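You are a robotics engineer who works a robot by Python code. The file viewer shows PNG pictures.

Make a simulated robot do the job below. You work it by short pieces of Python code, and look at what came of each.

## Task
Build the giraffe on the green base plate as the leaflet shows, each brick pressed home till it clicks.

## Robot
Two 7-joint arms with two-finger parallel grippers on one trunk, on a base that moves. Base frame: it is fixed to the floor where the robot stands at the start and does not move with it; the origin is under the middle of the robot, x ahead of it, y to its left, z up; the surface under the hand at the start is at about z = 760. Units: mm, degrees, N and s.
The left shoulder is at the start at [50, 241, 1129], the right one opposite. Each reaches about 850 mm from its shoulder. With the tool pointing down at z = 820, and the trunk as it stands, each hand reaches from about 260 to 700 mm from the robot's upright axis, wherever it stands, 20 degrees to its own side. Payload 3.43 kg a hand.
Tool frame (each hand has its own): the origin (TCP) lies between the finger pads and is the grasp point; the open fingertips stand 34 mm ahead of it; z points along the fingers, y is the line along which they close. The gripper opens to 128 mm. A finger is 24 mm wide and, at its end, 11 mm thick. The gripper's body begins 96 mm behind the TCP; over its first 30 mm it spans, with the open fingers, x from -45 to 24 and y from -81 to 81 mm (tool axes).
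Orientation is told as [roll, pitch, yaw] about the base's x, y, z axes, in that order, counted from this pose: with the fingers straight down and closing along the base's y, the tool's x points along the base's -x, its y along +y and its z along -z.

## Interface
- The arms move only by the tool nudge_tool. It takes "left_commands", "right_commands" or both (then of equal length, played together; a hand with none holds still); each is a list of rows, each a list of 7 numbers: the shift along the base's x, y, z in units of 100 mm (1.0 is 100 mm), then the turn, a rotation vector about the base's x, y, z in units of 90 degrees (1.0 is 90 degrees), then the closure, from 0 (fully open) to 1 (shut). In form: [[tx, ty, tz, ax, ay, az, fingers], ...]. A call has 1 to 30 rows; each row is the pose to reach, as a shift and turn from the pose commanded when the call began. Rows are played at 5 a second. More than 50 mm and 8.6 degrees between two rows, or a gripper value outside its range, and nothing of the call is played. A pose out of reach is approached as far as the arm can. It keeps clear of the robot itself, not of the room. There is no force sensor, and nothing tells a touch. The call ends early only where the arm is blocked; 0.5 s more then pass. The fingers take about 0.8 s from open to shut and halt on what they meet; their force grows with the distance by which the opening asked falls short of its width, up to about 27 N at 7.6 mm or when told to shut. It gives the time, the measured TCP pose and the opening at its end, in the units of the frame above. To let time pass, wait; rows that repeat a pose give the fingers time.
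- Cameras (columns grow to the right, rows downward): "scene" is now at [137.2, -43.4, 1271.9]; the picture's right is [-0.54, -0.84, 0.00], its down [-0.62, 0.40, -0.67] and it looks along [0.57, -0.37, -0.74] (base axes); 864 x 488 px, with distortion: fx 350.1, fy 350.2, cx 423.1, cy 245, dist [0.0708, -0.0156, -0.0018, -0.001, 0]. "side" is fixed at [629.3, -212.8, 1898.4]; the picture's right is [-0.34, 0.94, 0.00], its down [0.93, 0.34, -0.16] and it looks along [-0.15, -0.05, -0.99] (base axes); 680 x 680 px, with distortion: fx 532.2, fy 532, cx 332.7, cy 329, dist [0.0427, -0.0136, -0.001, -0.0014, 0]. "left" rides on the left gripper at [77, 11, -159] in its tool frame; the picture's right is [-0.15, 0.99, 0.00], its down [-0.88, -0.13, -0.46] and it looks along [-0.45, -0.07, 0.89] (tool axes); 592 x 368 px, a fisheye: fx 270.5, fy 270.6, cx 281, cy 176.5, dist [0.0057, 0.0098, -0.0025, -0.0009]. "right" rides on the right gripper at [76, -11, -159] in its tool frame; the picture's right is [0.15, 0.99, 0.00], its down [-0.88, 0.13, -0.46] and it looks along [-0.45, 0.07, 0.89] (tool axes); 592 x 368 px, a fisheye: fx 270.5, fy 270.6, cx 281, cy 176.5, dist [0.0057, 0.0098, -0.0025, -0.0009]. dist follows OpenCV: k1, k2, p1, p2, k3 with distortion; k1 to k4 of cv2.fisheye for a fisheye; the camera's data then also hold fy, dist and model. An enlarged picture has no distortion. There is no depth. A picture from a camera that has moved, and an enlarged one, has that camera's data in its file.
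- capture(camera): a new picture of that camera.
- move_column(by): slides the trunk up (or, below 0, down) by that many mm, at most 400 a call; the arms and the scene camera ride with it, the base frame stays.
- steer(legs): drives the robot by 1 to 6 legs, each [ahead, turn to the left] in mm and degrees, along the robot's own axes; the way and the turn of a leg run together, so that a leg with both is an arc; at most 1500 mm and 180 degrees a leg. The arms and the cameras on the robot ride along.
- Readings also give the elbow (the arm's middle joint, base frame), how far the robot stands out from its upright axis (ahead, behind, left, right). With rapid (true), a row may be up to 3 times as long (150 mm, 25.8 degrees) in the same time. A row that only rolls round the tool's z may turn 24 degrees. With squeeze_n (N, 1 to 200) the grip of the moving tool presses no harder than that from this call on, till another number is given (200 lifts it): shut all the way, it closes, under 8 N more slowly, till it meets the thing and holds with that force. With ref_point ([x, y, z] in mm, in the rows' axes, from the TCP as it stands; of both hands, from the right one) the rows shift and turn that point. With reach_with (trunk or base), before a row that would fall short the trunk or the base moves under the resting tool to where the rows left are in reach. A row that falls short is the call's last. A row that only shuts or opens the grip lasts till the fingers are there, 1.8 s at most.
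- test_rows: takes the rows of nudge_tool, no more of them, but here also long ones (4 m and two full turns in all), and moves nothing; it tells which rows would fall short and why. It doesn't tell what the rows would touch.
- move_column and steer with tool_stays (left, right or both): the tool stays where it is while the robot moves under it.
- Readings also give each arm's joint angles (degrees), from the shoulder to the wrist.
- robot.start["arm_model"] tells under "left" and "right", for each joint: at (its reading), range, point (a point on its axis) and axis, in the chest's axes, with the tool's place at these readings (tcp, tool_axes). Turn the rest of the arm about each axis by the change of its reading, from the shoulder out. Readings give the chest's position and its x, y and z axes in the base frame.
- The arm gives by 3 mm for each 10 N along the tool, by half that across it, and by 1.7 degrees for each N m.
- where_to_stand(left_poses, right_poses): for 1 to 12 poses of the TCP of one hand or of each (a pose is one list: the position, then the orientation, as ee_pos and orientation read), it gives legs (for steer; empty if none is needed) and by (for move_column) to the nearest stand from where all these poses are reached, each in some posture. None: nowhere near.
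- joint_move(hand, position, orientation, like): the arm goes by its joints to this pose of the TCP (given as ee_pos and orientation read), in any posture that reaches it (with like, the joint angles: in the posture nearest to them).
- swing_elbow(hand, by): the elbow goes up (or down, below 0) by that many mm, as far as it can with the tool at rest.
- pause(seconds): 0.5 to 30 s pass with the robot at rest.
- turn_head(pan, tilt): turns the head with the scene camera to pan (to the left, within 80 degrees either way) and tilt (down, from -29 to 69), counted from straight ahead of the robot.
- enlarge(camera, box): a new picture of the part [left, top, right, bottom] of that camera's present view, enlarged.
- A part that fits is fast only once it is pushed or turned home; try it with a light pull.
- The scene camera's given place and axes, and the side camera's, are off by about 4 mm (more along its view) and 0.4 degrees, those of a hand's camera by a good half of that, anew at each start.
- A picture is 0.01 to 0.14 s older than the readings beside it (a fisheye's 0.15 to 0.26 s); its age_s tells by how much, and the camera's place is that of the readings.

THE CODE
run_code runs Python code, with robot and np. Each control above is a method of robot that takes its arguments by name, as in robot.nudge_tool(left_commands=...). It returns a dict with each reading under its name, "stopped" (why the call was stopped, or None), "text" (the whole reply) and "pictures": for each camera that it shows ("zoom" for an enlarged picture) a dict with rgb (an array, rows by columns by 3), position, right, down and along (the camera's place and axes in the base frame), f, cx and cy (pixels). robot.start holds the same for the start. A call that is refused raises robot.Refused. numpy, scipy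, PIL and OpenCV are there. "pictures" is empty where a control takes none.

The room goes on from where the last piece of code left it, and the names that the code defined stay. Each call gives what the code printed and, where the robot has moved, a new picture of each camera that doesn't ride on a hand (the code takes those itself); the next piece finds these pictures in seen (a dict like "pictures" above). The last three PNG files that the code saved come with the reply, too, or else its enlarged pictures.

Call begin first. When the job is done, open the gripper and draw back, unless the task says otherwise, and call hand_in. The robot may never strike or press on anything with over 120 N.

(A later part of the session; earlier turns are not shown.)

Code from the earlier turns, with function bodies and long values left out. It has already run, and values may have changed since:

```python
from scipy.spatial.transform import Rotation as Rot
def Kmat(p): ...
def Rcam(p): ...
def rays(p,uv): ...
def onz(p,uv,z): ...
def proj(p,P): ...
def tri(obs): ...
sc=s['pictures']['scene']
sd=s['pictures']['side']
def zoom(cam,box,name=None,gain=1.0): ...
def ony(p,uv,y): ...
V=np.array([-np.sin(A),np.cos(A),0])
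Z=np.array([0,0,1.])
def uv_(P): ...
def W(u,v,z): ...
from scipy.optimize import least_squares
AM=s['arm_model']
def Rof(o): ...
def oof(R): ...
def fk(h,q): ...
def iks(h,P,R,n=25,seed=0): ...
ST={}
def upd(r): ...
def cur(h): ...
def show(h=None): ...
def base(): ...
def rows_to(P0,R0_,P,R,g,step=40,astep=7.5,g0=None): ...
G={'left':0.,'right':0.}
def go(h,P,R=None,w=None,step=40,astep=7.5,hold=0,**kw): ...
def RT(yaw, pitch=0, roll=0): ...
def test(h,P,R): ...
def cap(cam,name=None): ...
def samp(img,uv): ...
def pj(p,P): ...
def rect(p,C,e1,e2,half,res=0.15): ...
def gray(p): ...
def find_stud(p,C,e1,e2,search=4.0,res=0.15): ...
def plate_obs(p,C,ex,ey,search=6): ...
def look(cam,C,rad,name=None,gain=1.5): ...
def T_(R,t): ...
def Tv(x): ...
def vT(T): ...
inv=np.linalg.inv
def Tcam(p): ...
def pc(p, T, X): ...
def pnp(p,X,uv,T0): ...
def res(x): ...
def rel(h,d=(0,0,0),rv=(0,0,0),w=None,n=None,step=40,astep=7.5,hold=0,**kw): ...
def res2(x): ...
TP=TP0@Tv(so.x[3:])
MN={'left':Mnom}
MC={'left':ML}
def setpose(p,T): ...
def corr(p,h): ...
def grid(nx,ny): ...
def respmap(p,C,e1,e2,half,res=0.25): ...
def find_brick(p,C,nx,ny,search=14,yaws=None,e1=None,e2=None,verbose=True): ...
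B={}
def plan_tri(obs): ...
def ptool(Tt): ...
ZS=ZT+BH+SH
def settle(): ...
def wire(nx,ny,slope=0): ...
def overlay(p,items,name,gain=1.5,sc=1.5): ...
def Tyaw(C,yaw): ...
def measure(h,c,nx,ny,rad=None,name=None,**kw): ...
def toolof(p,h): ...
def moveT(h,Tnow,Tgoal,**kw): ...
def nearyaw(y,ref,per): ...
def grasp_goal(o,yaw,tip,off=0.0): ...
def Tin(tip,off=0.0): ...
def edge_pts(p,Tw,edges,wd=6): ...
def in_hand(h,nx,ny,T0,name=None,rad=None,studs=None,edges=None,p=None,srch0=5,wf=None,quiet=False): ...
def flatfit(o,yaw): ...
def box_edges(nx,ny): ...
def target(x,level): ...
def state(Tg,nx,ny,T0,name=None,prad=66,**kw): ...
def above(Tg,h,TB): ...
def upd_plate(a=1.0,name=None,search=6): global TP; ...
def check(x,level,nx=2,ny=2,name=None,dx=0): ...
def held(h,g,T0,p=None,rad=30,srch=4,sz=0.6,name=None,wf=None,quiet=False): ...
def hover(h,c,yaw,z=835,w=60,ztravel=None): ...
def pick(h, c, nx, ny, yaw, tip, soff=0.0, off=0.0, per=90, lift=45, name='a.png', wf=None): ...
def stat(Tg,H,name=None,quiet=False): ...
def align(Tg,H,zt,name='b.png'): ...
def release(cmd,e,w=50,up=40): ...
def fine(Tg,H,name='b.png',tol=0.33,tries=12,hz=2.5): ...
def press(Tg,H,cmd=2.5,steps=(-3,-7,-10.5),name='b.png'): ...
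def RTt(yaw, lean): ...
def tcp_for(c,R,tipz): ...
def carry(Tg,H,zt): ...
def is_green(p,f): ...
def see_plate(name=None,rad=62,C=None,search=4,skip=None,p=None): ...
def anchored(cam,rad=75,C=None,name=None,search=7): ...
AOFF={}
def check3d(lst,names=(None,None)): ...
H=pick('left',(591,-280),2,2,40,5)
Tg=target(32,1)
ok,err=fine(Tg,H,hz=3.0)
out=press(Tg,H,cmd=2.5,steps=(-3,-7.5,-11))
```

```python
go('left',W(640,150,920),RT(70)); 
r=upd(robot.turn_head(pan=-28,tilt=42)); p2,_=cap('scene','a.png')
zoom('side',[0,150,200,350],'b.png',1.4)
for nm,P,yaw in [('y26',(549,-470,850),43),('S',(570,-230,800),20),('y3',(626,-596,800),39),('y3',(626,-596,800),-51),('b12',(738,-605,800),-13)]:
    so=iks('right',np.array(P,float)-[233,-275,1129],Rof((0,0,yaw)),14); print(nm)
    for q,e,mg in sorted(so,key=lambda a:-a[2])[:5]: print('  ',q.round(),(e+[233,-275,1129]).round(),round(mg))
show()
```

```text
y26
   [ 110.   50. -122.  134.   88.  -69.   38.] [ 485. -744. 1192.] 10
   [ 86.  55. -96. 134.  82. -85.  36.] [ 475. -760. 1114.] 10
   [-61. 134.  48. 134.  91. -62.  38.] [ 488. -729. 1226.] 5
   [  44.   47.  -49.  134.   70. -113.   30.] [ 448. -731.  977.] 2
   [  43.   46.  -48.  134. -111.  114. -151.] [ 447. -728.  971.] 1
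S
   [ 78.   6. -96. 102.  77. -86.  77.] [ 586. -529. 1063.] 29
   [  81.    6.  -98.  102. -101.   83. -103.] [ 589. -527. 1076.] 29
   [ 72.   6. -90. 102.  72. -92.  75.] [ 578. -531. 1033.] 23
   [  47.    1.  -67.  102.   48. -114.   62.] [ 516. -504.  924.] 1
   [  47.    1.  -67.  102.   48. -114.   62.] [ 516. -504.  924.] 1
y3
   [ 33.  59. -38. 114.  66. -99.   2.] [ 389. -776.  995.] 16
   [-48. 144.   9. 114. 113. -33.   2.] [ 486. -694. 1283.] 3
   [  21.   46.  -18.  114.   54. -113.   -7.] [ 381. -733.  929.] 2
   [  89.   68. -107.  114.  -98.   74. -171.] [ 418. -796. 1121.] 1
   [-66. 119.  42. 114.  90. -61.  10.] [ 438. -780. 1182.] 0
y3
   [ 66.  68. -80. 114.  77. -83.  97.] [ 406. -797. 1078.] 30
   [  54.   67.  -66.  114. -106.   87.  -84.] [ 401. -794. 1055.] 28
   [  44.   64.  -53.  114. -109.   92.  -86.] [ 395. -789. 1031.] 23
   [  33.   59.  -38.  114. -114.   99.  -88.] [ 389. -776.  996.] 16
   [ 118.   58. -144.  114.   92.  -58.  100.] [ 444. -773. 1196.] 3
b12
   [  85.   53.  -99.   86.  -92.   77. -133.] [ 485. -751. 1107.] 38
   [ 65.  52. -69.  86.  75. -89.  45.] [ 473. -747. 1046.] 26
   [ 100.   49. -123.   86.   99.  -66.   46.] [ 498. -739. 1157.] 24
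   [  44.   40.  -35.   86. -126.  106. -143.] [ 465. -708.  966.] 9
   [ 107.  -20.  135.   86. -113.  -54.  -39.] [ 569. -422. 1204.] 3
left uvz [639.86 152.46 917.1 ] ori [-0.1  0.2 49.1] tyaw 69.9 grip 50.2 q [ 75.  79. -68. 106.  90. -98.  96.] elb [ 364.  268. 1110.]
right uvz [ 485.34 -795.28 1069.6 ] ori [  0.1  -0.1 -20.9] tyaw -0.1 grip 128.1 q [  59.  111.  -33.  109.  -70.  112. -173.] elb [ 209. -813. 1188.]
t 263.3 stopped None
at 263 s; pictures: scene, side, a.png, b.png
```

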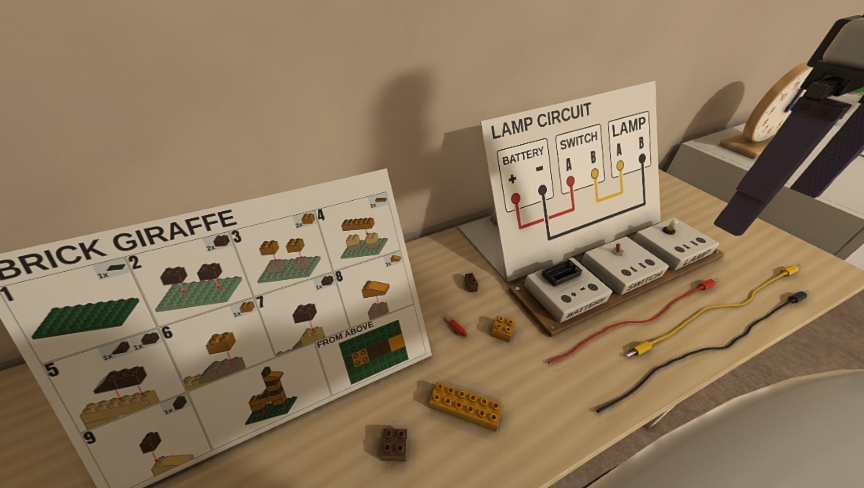

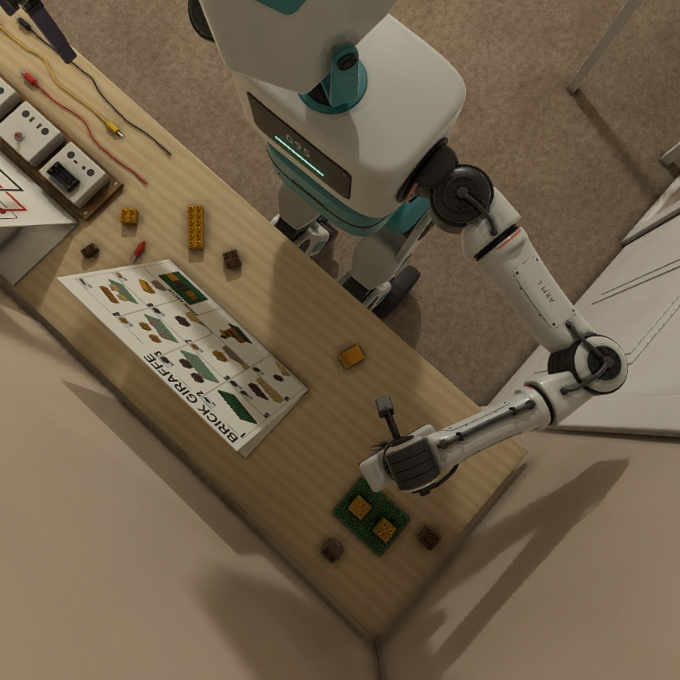

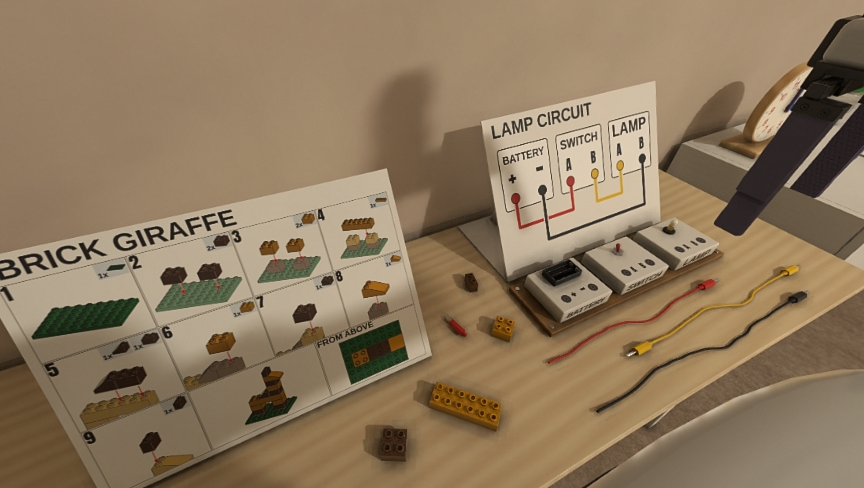

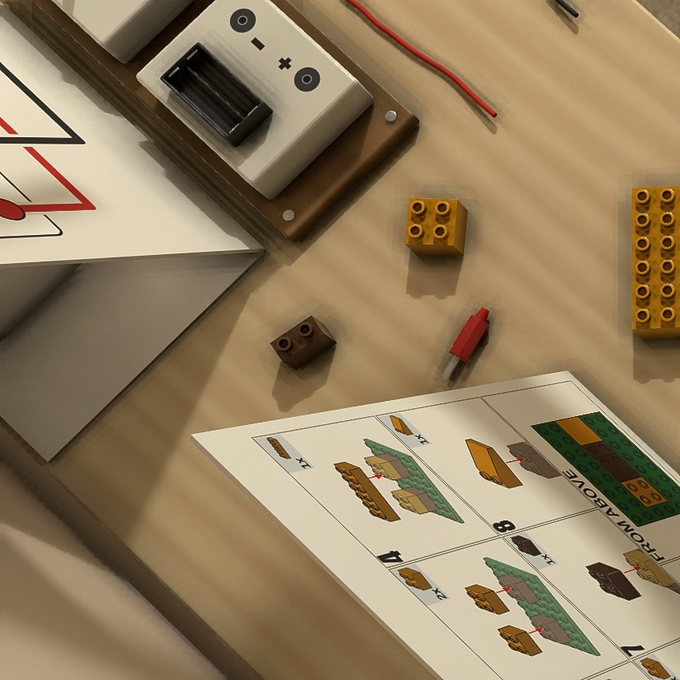

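```python
for nm,ob in dict(leafTR=[(p2,(387,169)),(sc,(604,42)),(sd,(57,277))],leafBR=[(p2,(431,356)),(sd,(169,261))],lampBL=[(p2,(509,279)),(sd,(77,222))],lampTL=[(p2,(481,121)),(sc,(681,19))],board=[(p2,(549,335)),(sd,(123,185))]).items():
    X,e=tri(ob); print(nm,uv_(X),np.round(e,1))
go('right',W(540,-680,1020),RT(-35),w=60); show('right')
go('right',W(560,-500,930),RT(0)); show('right')
go('right',W(549,-470,880),RT(43)); settle(); show('right')
MR=[]
p,_=cap('right','a.png'); P,R=cur('right'); print(inv(T_(R,P))@Tcam(p))
```

```text
leafTR [ 789.11 -474.24 1027.16] [1.7 1.2 1.3]
leafBR [ 643.57 -469.17  759.98] [0.9 0.9]
lampBL [ 709.79 -676.11  772.69] [2.3 2.3]
lampTL [ 857.07 -680.91 1028.69] [0.6 0.6]
board [ 582.54 -661.83  766.66] [0.1 0.1]
right uvz [ 540.78 -677.63 1018.9 ] ori [ -0.3   0.4 -56. ] tyaw -35.2 grip 59.7 q [  18.  109.   -1.  122.  -65.   95. -115.] elb [ 278. -810. 1223.]
t 264.7 stopped None
right uvz [ 559.65 -498.66  932.2 ] ori [ -0.3  -0.3 -20.5] tyaw 0.3 grip 59.7 q [ -31.  136.   34.  134.  -65.   61. -118.] elb [ 420. -726. 1309.]
t 266.2 stopped None
right uvz [ 548.58 -471.21  879.3 ] ori [ 0.3 -0.2 21.9] tyaw 42.7 grip 59.7 q [ -46.  138.   40.  136.  -78.   56. -147.] elb [ 472. -714. 1278.]
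t 268.3 stopped None
[[   0.15   -0.88   -0.45   77.14]
 [   0.99    0.13    0.07  -11.48]
 [   0.     -0.45    0.89 -158.83]
 [   0.      0.      0.      1.  ]]
at 268 s; pictures: scene, side, a.png
```

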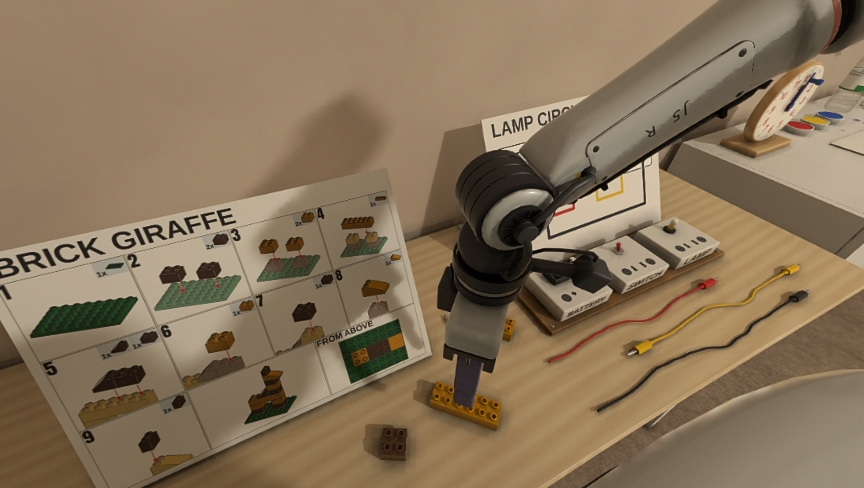

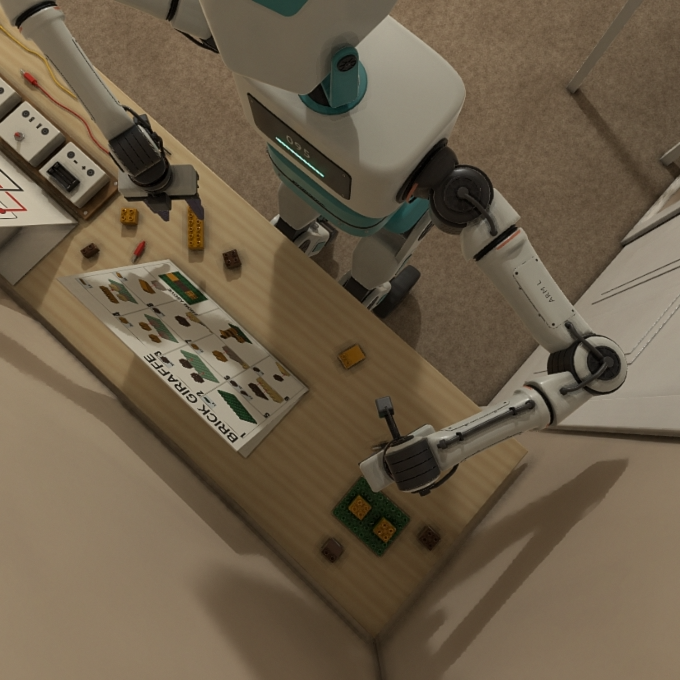

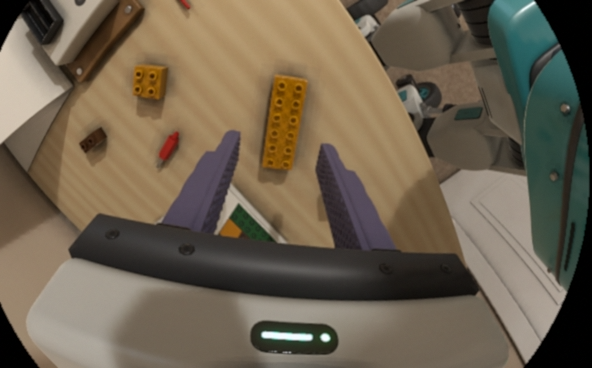

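```python
M_=inv(T_(R,P))@Tcam(p); M_[:3,3]=[76.5,-11.2,-159]; MN['right']=M_; MC['right']=M_.copy()
def relay_pick(h,c,nx,ny,yaw,lean=0,tip=7,per=180,ref=None,w=None,back=None):
    ys=np.arange(yaw-12,yaw+12.1,1.0) if ref is None else np.arange(ref-12,ref+12.1,1.0)
    o=measure(h,c,nx,ny,yaws=ys); print(' zs',o['zs']); y=nearyaw(o['yaw'],yaw,90)
    assert o['n']>=2 and o['rms']<0.2
    R=RTt(y,lean); moveT(h,toolof(o['p'],h),T_(R,tcp_for(uv_(o['C']),R,tip)),step=15,w=w); settle()
    o=measure(h,uv_(o['C']),nx,ny,yaws=ys,name='a.png'); Tt=toolof(o['p'],h); e=vT(inv(Tt)@T_(R,tcp_for(uv_(o['C']),R,tip))); print(' grasp err',e,'zs',o['zs'])
    assert np.abs(e[:3]).max()<4
    rel(h,w=0,hold=1); print(' grip',ST[h+'_grip_width']); z=cur(h)[0][2]
    rel(h,(0,0,50) if back is None else back,step=15)
    return z
def relay_put(h,c,yaw,z,lean=0,w=56,up=60):
    R=RTt(yaw,lean); P=tcp_for(c,R,0); P[2]=z
    go(h,P+Z*50,R); go(h,P+Z*9,R,step=20); settle(); go(h,P-Z*0.5,R,step=5); settle()
    rel(h,w=w,hold=2); rel(h,(0,0,up),step=20)
hover('right',(549,-470),43.3)
z=relay_pick('right',(549,-470),6,2,43.3)
print(test('right',W(565,-230,800),RT(30)))
go('right',W(560,-350,860),RT(35)); show('right')
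relay_put('right',(565,-230),30,z); show('right')
```

```text
brick [ 544.53 -467.97  783.1 ] yaw 42.79 scale 1.0046 n 12 rms 0.02 score 0.74 [1.   1.   1.   1.   1.   1.   1.   1.   1.   1.   0.98 0.98]
 zs 784.0678556085684
brick [ 545.01 -468.84  783.1 ] yaw 42.72 scale 1.0021 n 12 rms 0.03 score 0.72 [1.   1.   1.   1.   1.   1.   1.   1.   1.   0.98 1.   0.94]
 grasp err [ 1.52 -0.19  0.73 -0.05  0.18  0.04] zs 783.4733818998366
 grip 30.7
right hand would fall short: row 1 (row 1: joint 1, 2 at its end (1 is at the shoulder); short by 186.0 mm and 9.0 degrees; another posture of the arm reaches the last pose; with reach_with the robot looks for a place from which the rows are in reach)
right uvz [ 554.29 -401.75  855.  ] ori [ 0.3 -0.2 17.4] tyaw 38.2 grip 30.7 q [ -66.  147.   58.  130.  -86.   63. -128.] elb [ 536. -673. 1223.]
t 274.7 stopped None
Traceback (most recent call last):
  File "code54", line 20, in <module>
    relay_put('right',(565,-230),30,z); show('right')
    ~~~~~~~~~^^^^^^^^^^^^^^^^^^^^^^^^^
  File "code54", line 14, in relay_put
    go(h,P+Z*50,R); go(h,P+Z*9,R,step=20); settle(); go(h,P-Z*0.5,R,step=5); settle()
                                                     ~~^^^^^^^^^^^^^^^^^^^^
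  File "code12", line 12, in go
    assert len(rows)<=30,len(rows)
           ^^^^^^^^^^^^^
AssertionError: 36
at 276 s; pictures: scene, side, a.png
```

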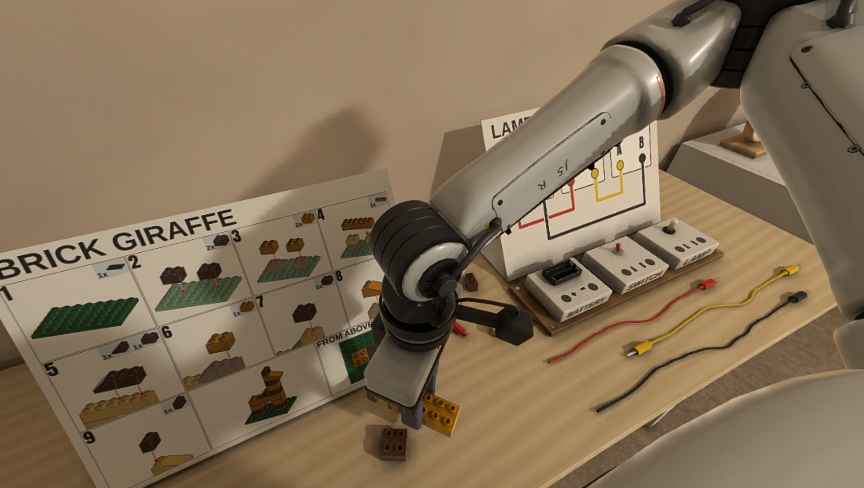

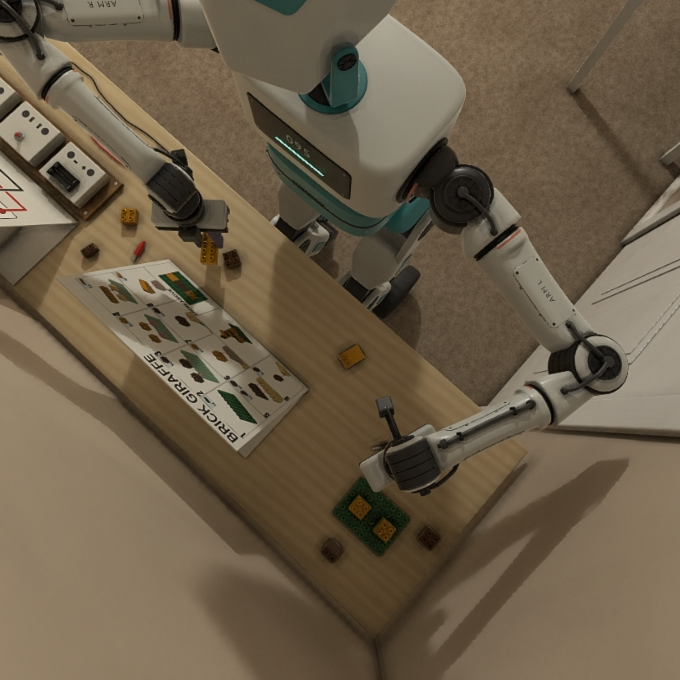

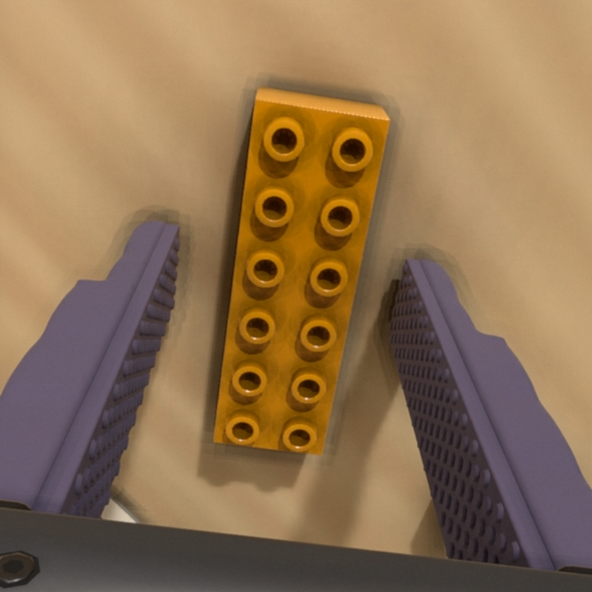

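```python
show('right')
_go=go
def go(h,P,R=None,strict=True,**kw):
    r=_go(h,P,R,**kw); d=np.linalg.norm(cur(h)[0]-P)
    if strict and d>7: show(h); print(r['text'][:400]); raise RuntimeError('fell short by %.0f'%d)
    return r
P,R=cur('right'); go('right',P+Z*50-V*30,R); go('right',W(520,-620,960),RT(10)); show('right')
q0=np.array(ST['right_joint angles'])
def chestT():
    return T_(np.array(ST['chest axes']).T,ST['chest position'])
def ik_near(h,P,R,like):
    Tc=inv(chestT())@T_(R,P); rg=np.array(AM[h]['range'])
    def f(q):
        p,Rr,_=fk(h,q); return np.r_[p-Tc[:3,3],200*Rot.from_matrix(Rr@Tc[:3,:3].T).as_rotvec(),0.01*(q-like)]
    return least_squares(f,np.clip(like,rg[:,0]+1,rg[:,1]-1),bounds=(rg[:,0],rg[:,1])).x
q1=ik_near('right',W(560,-560,950),RT(10),np.array([86,65,-90,130,-98,95,-130.])); print(q1)
for t in np.linspace(0,1,7):
    p_,R_,pts=fk('right',q0+(q1-q0)*t); Tc=chestT(); print(uv_(Tc[:3,:3]@p_+Tc[:3,3]).round(),uv_(Tc[:3,:3]@R_[:,2]),uv_(Tc[:3,:3]@pts[3]+Tc[:3,3]).round())
```

```text
right uvz [ 553.94 -398.57  853.6 ] ori [ 0.2 -0.2 17.6] tyaw 38.4 grip 30.7 q [ -66.  147.   58.  130.  -86.   63. -128.] elb [ 535. -671. 1222.]
t 276.0 stopped None
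right uvz [ 521.9  -619.76  962.1 ] ori [  0.5   0.1 -11.1] tyaw 9.7 grip 30.7 q [ -31.   92.   48.  136.  -76.  101. -142.] elb [ 310. -825. 1136.]
t 278.5 stopped None
[  94.96   72.65  -80.77  132.    -79.45   99.32 -129.78]
[ 521. -620.  960.] [ 0.    0.01 -1.  ] [ 310. -826. 1135.]
[ 522. -619.  954.] [ 0.    0.06 -1.  ] [ 303. -827. 1119.]
[ 527. -607.  947.] [ 0.    0.11 -0.99] [ 310. -826. 1102.]
[ 534. -589.  942.] [-0.    0.14 -0.99] [ 327. -823. 1091.]
[ 543. -571.  942.] [-0.01  0.14 -0.99] [ 352. -819. 1091.]
[ 552. -559.  944.] [-0.01  0.09 -1.  ] [ 377. -813. 1105.]
[ 560. -560.  950.] [-0. -0. -1.] [ 396. -807. 1134.]
at 278 s; pictures: scene, side
```

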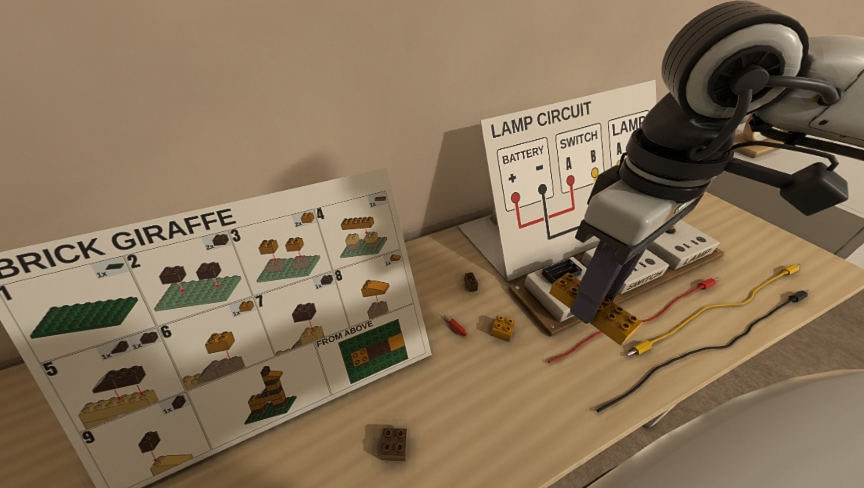

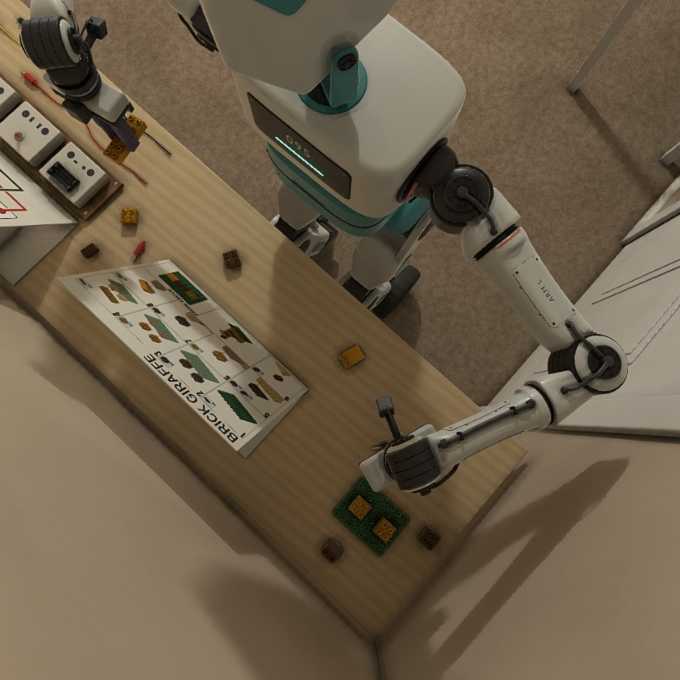

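```python
r=upd(robot.joint_move(hand='right',position=[float(x) for x in W(560,-560,950)],orientation=[float(x) for x in oof(RT(10))],like=[float(x) for x in q1])); print(r['stopped']); show('right')
print(test('right',W(565,-230,850),RT(30)))
go('right',W(565,-380,880),RT(25)); show('right')
relay_put('right',(565,-230),30,z); show('right')
go('right',W(600,-480,880),RT(0)); show('right')
```

```text
Traceback (most recent call last):
  File "code56", line 1, in <module>
    r=upd(robot.joint_move(hand='right',position=[float(x) for x in W(560,-560,950)],orientation=[float(x) for x in oof(RT(10))],like=[float(x) for x in q1])); print(r['stopped']); show('right')
          ~~~~~~~~~~~~~~~~^^^^^^^^^^^^^^^^^^^^^^^^^^^^^^^^^^^^^^^^^^^^^^^^^^^^^^^^^^^^^^^^^^^^^^^^^^^^^^^^^^^^^^^^^^^^^^^^^^^^^^^^^^^^^^^^^^^^^^^^^^^^^^^^^^^
Refused: it found no way there; nothing moved
at 278 s; pictures: scene, side
```

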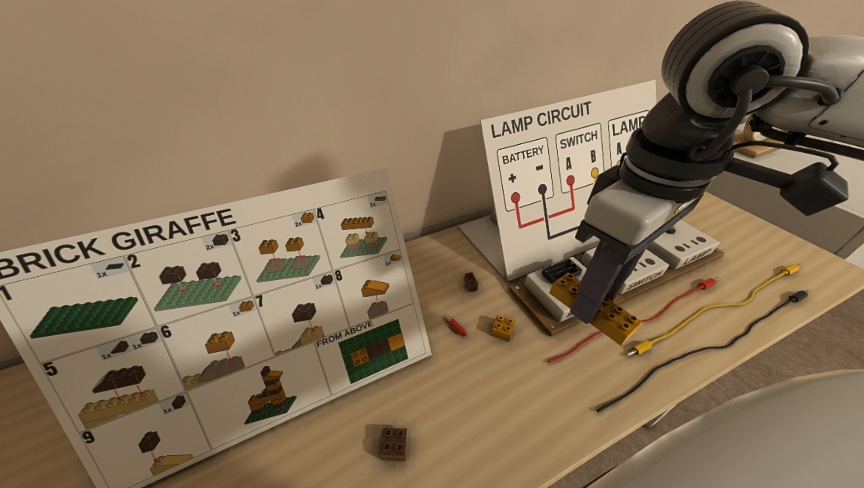

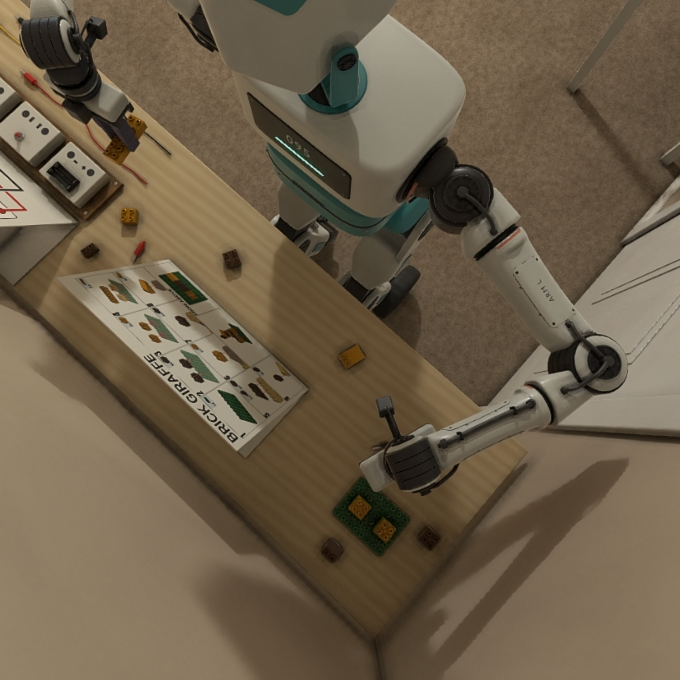

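```python
def jmove(h,P,R,like):
    q1=ik_near(h,P,R,np.array(like,float))
    try:
        r=upd(robot.joint_move(hand=h,position=[float(x) for x in P],orientation=[float(x) for x in oof(R)],like=[float(x) for x in q1])); print('moved',r['stopped'],q1.round()); show(h); return True
    except robot.Refused as e: print('refused',e,q1.round()); return False
for P,yaw,like in [((590,-560,920),-10,[70,65,-70,125,-90,95,-110]),((580,-600,930),-30,[50,70,-50,125,-90,95,-100]),((560,-620,950),-20,[30,75,-20,125,-90,100,-110])]:
    if jmove('right',W(*P),RT(yaw),like): break
print(test('right',W(565,-230,850),RT(30)))
```

```text
refused it found no way there; nothing moved [  76.   68.  -66.  127.  -88.  101. -112.]
refused it found no way there; nothing moved [ 59.  73. -46. 127. -88. 107. -99.]
moved None [  41.   73.  -21.  129.  -87.  115. -111.]
right uvz [ 560.4  -619.47  950.7 ] ori [  0.1  -0.2 -40.8] tyaw -20.0 grip 30.7 q [  43.   73.  -22.  129.  -86.  114. -111.] elb [ 365. -812. 1061.]
t 281.6 stopped None
every row is in reach
at 282 s; pictures: scene, side
```

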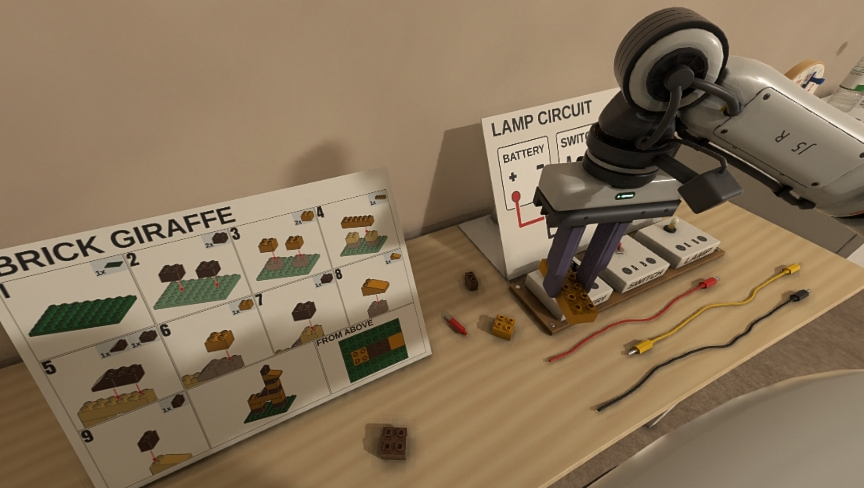

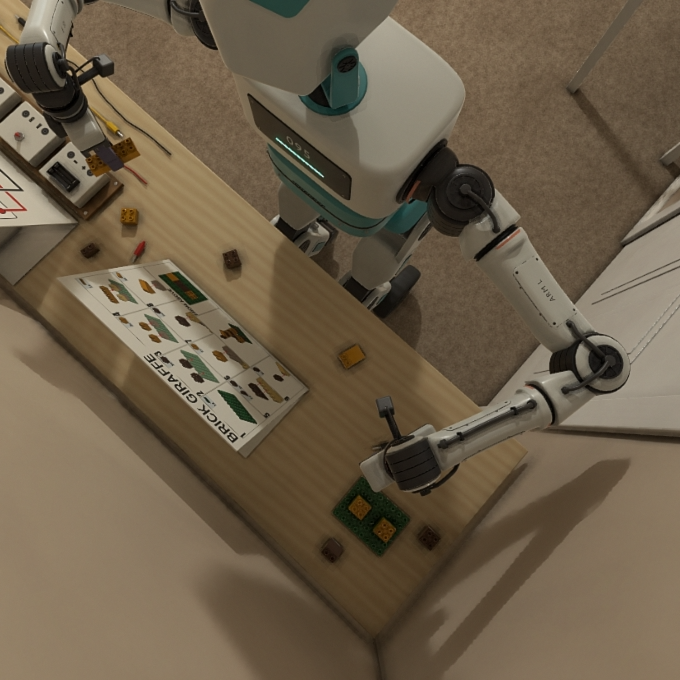

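```python
go('right',W(570,-500,890),RT(0)); show('right')
go('right',W(565,-350,870),RT(20)); show('right')
relay_put('right',(565,-220),30,z); show('right')
go('right',W(580,-420,880),RT(0)); go('right',W(600,-570,880),RT(-20)); settle(); show('right')
```

```text
right uvz [ 571.19 -500.59  889.  ] ori [  0.    0.1 -21. ] tyaw -0.2 grip 30.7 q [  62.   56.  -58.  132.  -96.  106. -110.] elb [ 454. -764. 1044.]
t 282.9 stopped None
right uvz [ 563.68 -350.15  869.7 ] ori [-0.1 -0.1 -0.6] tyaw 20.2 grip 30.7 q [  78.   28.  -81.  124.  -98.   98. -106.] elb [ 564. -647. 1064.]
t 284.1 stopped None
right uvz [ 566.58 -221.22  859.5 ] ori [0.2 0.2 9.1] tyaw 29.9 grip 56.6 q [  79.    4.  -85.  104.  -99.   96. -112.] elb [ 593. -520. 1063.]
t 290.9 stopped None
right uvz [ 600.4  -570.15  878.5 ] ori [ -0.5  -0.3 -40.8] tyaw -20.0 grip 56.6 q [  73.   69.  -73.  125.  -94.   95. -105.] elb [ 414. -801. 1090.]
t 294.6 stopped None
at 295 s; pictures: scene, side
```

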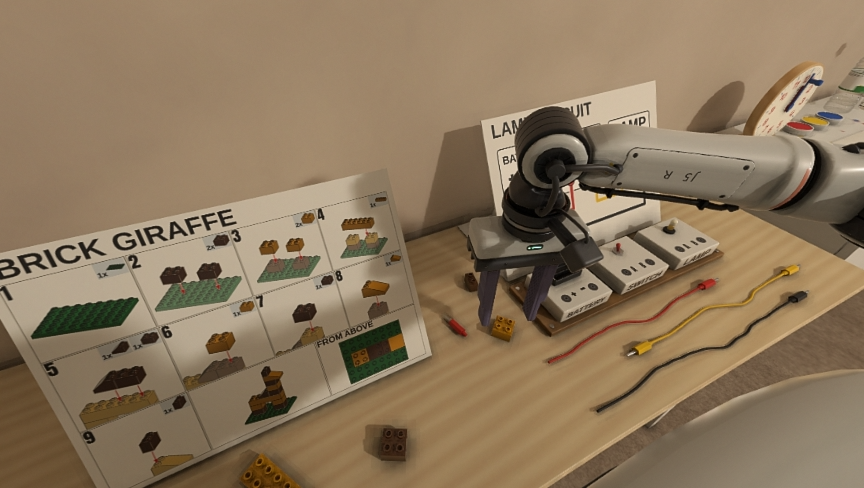

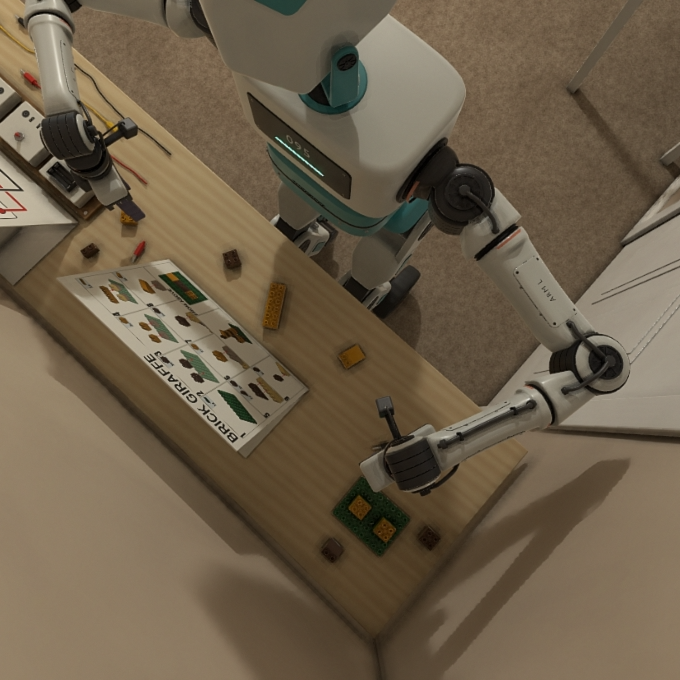

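```python
BIAS=np.array([-0.45,0.07,-0.5])
def fine(Tg,H,name='b.png',tol=0.33,tries=14,hz=3.0,atol=0.45,bias=None):
    Tgb=Tg@T_(np.eye(3),BIAS if bias is None else bias)
    Tt,T,err=stat(Tgb,H)
    for k in range(tries):
        gain=1.0 if k==0 else 0.55
        e=err.copy(); e[2]=0; corrT=Tgb@Tv(e*(1-gain))@T_(np.eye(3),[0,0,6.0])@inv(T)
        d=corrT[:3,3]-Tt[:3,3]; rv=Rot.from_matrix(corrT[:3,:3]@Tt[:3,:3].T).as_rotvec(degrees=True)
        if k and extra: d[2]+=extra
        up=d+Z*4 if err[2]<9 else d+Z*3
        rows=[[0,0,float(max(up[2],0))/100,0,0,0,G['left']]] if err[2]<5 else []
        rows+=[[*map(float,up/100),*map(float,rv/90),G['left']]]*2+[[*map(float,d/100),*map(float,rv/90),G['left']]]
        upd(robot.nudge_tool(left_commands=rows)); settle(); Tt,T,err=stat(Tgb,H,name); extra=0
        if np.hypot(*err[:2])<tol and np.abs(err[3:]).max()<atol:
            rel('left',(0,0,hz-err[2]),n=1); settle(); Tt,T,err=stat(Tgb,H,name); extra=max(0,err[2]-hz)
            if np.hypot(*err[:2])<tol+0.12 and np.abs(err[3:]).max()<atol+0.1: return True,err
    return False,err
r=upd(robot.turn_head(pan=28,tilt=42))
go('left',W(580,-50,890),RT(40),w=60); hover('left',(566,-221),30); show('left')
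H=pick('left',(566,-221),6,2,30,3.5,per=180)
go('left',W(570,-100,890),RT(40)); go('left',W(600,80,900),RT(70))
Tg=target(0,2); carry(Tg,H,900); ok,err=fine(Tg,H,atol=0.3,bias=np.array([-0.2,0.05,-0.2])); print(ok)
```

```text
left uvz [ 565.96 -222.1   835.4 ] ori [0.2 0.1 8.9] tyaw 29.7 grip 59.7 q [ 74.  25. -84. 120.  77. -96. 123.] elb [ 568.   78. 1047.]
t 300.5 stopped None
brick [ 566.85 -220.02  783.1 ] yaw 29.98 scale 1.0012 n 12 rms 0.02 score 0.72 [1. 1. 1. 1. 1. 1. 1. 1. 1. 1. 1. 1.]
brick [ 564.35 -221.03  783.1 ] yaw 29.96 scale 0.9995 n 12 rms 0.04 score 0.72 [1.   0.98 1.   1.   1.   1.   1.   1.   1.   1.   0.98 1.  ]
 grasp err [-0.59  0.78 -0.59  0.26 -0.33 -0.12]
 held: n 12 dev [-0.02 -0.31 -0.27 -0.    0.01  0.13] rms px 0.18 grip 30.6
 plate n 16 rms 0.09 read-off [-0.12  0.07  1.12] | err [ 1.57 -0.54 15.18 -0.17 -0.21 -0.02] | slip [-0.04 -0.15  0.07] toolz 85.39
 plate n 16 rms 0.09 read-off [-0.3   0.08  0.67] | err [-0.07  0.78  6.01  0.06  0.52 -0.03] | slip [-0.05 -0.08 -0.1 ] toolz 76.39
 plate n 16 rms 0.09 read-off [-1.05 -0.22  1.14] | err [-0.31  0.65  6.92 -0.1   0.05 -0.04] | slip [-0.04 -0.08 -0.07] toolz 77.27
 plate n 16 rms 0.10 read-off [-0.3  -0.25  1.37] | err [ 0.18 -0.25  5.63 -0.03  0.06 -0.06] | slip [-0.05 -0.09 -0.06] toolz 75.98
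 plate n 16 rms 0.10 read-off [-0.23 -0.13 -0.61] | err [-0.01 -0.08  3.81 -0.03  0.06  0.01] | slip [-0.01 -0.08 -0.08] toolz 74.18
True
at 316 s; pictures: scene, side, a.png, b.png
```

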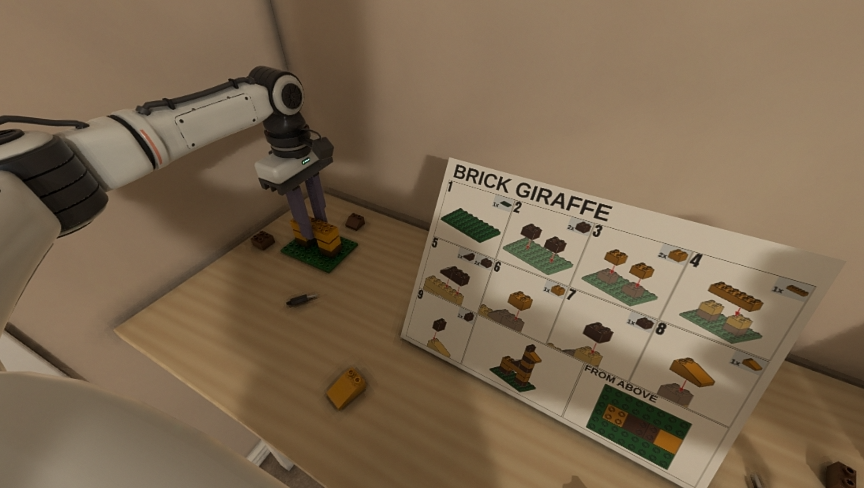

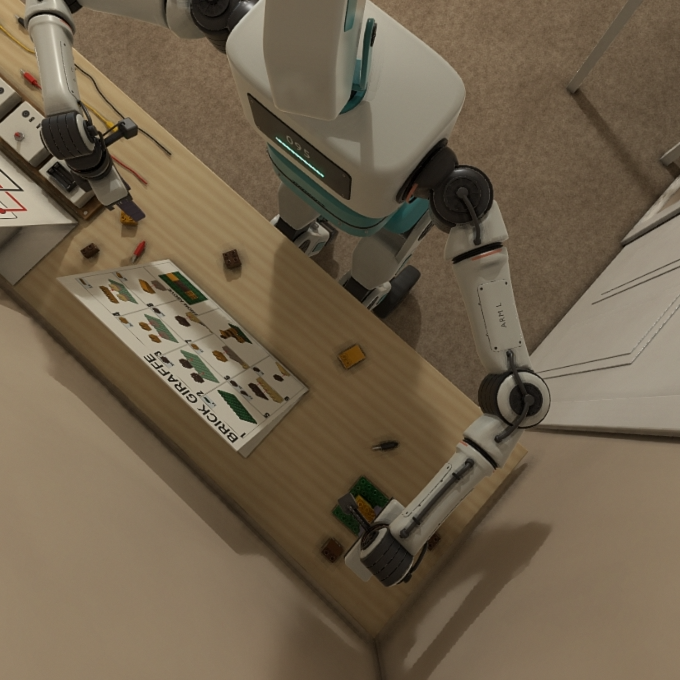

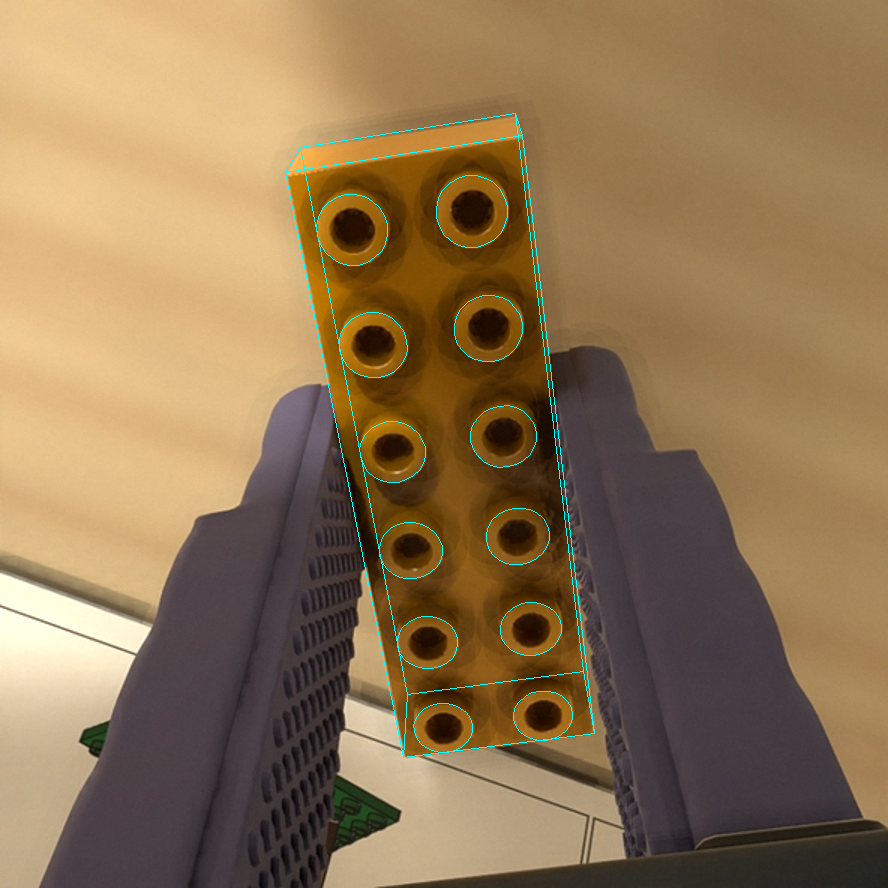

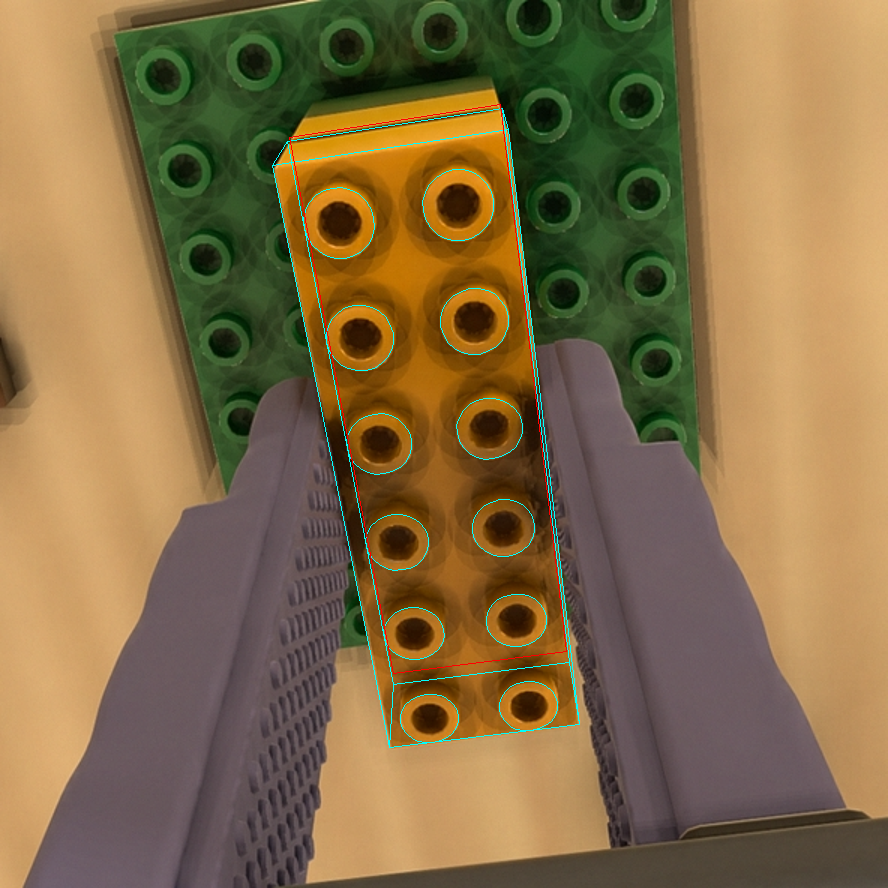

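```python
cmd=2.8
for tgt in (-3,-7,-10):
    rel('left',(0,0,tgt-cmd),n=3); cmd=tgt; settle(); Tt,T,e=stat(Tg,H,'b.png')
pz=look('scene',TP[:3,3]+Z*30,60,'c.png',1.8)
```

```text
plate n 16 rms 0.11 read-off [-0.41 -1.41  0.02] | err [-0.28 -0.    3.03  0.13  0.14  0.03] | slip [-0.06 -0.08 -0.11] toolz 73.63
 plate n 16 rms 0.12 read-off [-0.35 -1.32  0.03] | err [-0.26  0.05  2.64  0.02  0.15  0.06] | slip [-0.07 -0.11 -0.1 ] toolz 73.22
 plate n 16 rms 0.12 read-off [-0.78  0.16  0.92] | err [-0.22  0.06 -0.16  0.19  0.21  0.05] | slip [-0.03 -0.12 -0.01] toolz 70.34
at 320 s; pictures: scene, side, b.png, c.png
```

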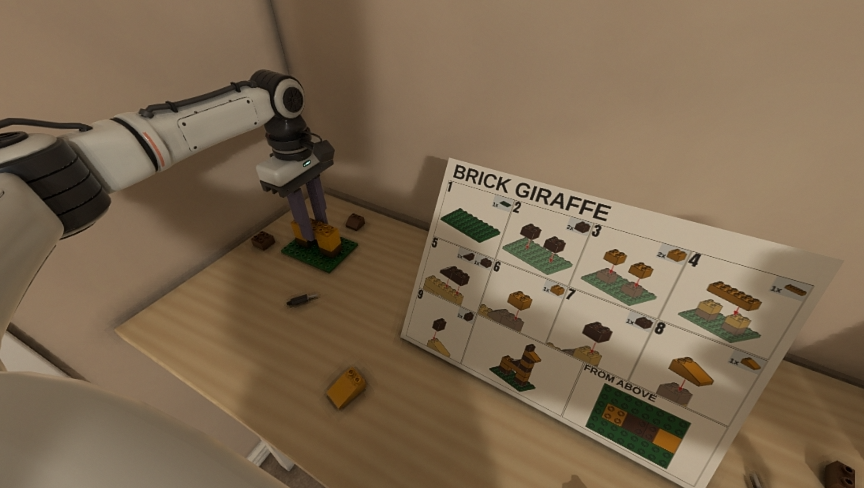

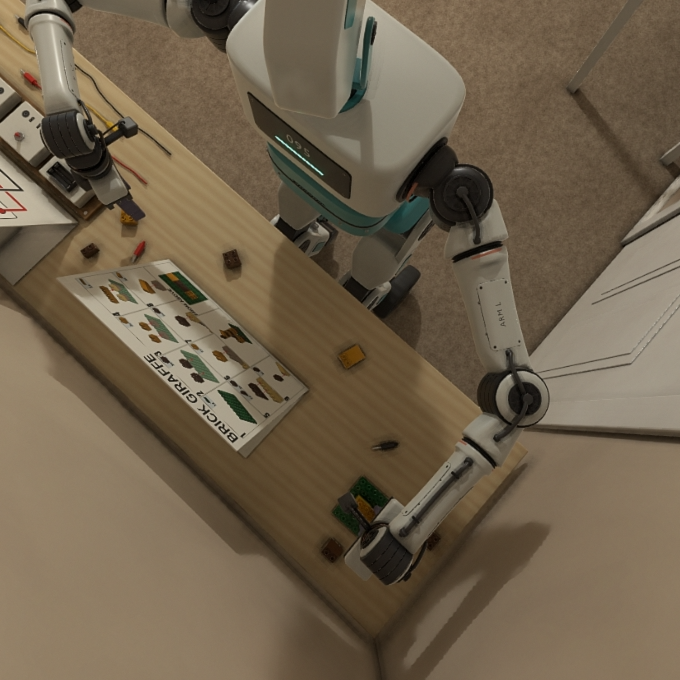

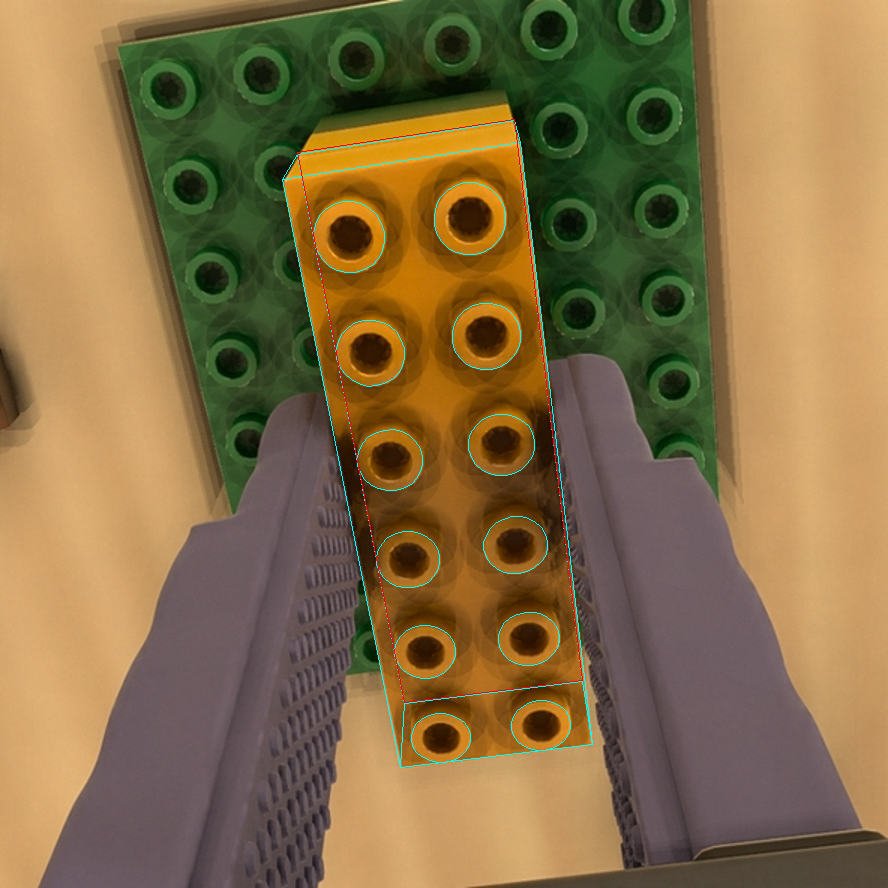

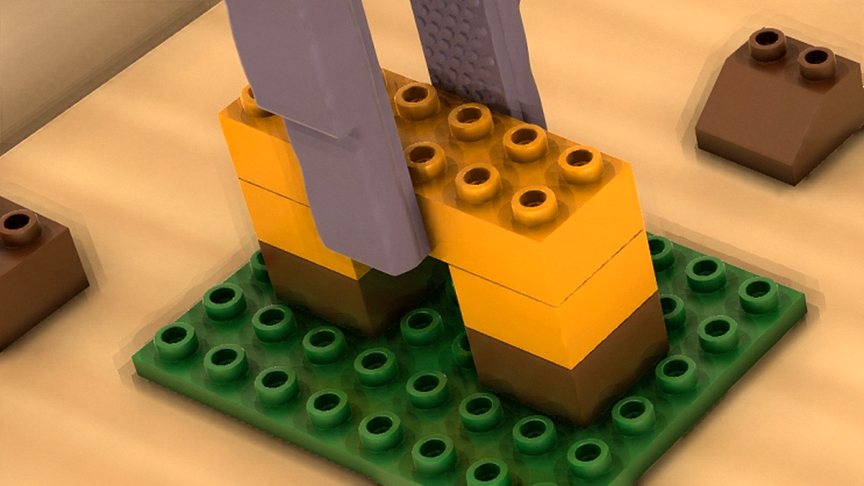

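```python
rel('left',(0,0,-3),n=2); cmd-=3; settle(); Tt,T,e=stat(Tg,H)
release(cmd,e,up=60); upd_plate(0.7); check3d([(0,2,grid(6,2))])
C=W(868,197,ZS); p=corr(look('left',C,34,'a.png'),'left'); o=find_brick(p,C,1,2,search=16); print(o['yaw'])
R=RTt(o['yaw'],18); print(test('left',tcp_for((860,197),R,7),R))
```

```text
plate n 16 rms 0.10 read-off [-0.75  0.24  0.82] | err [-0.22  0.03 -0.07  0.24  0.16  0.06] | slip [-0.02 -0.12  0.01] toolz 70.40
plate moved [ 0.52 -0.81  1.28  0.02 -0.15  0.32] n 24 now [763.45 217.27 769.55] yaw -0.3353176554578141
  left n 24 rms 0.10 [ 0.17 -0.21  1.22  0.02 -0.15  0.1 ]
  scene n 21 rms 0.13 [-0.09  0.78 -0.15  0.32  0.28  0.01]
x 0 level 2 n 11 mean offset [-0.07  0.03  0.11  0.01] z each [0.06 0.06 0.1  0.06 0.17 0.09 0.13 0.11 0.13 0.12 0.14]
brick [871.91 199.2  783.1 ] yaw -1.68 scale 0.9987 n 2 rms 0.00 score 1.07 [1. 1.]
-1.6757541792467774
every row is in reach
at 325 s; pictures: scene, side, a.png
```

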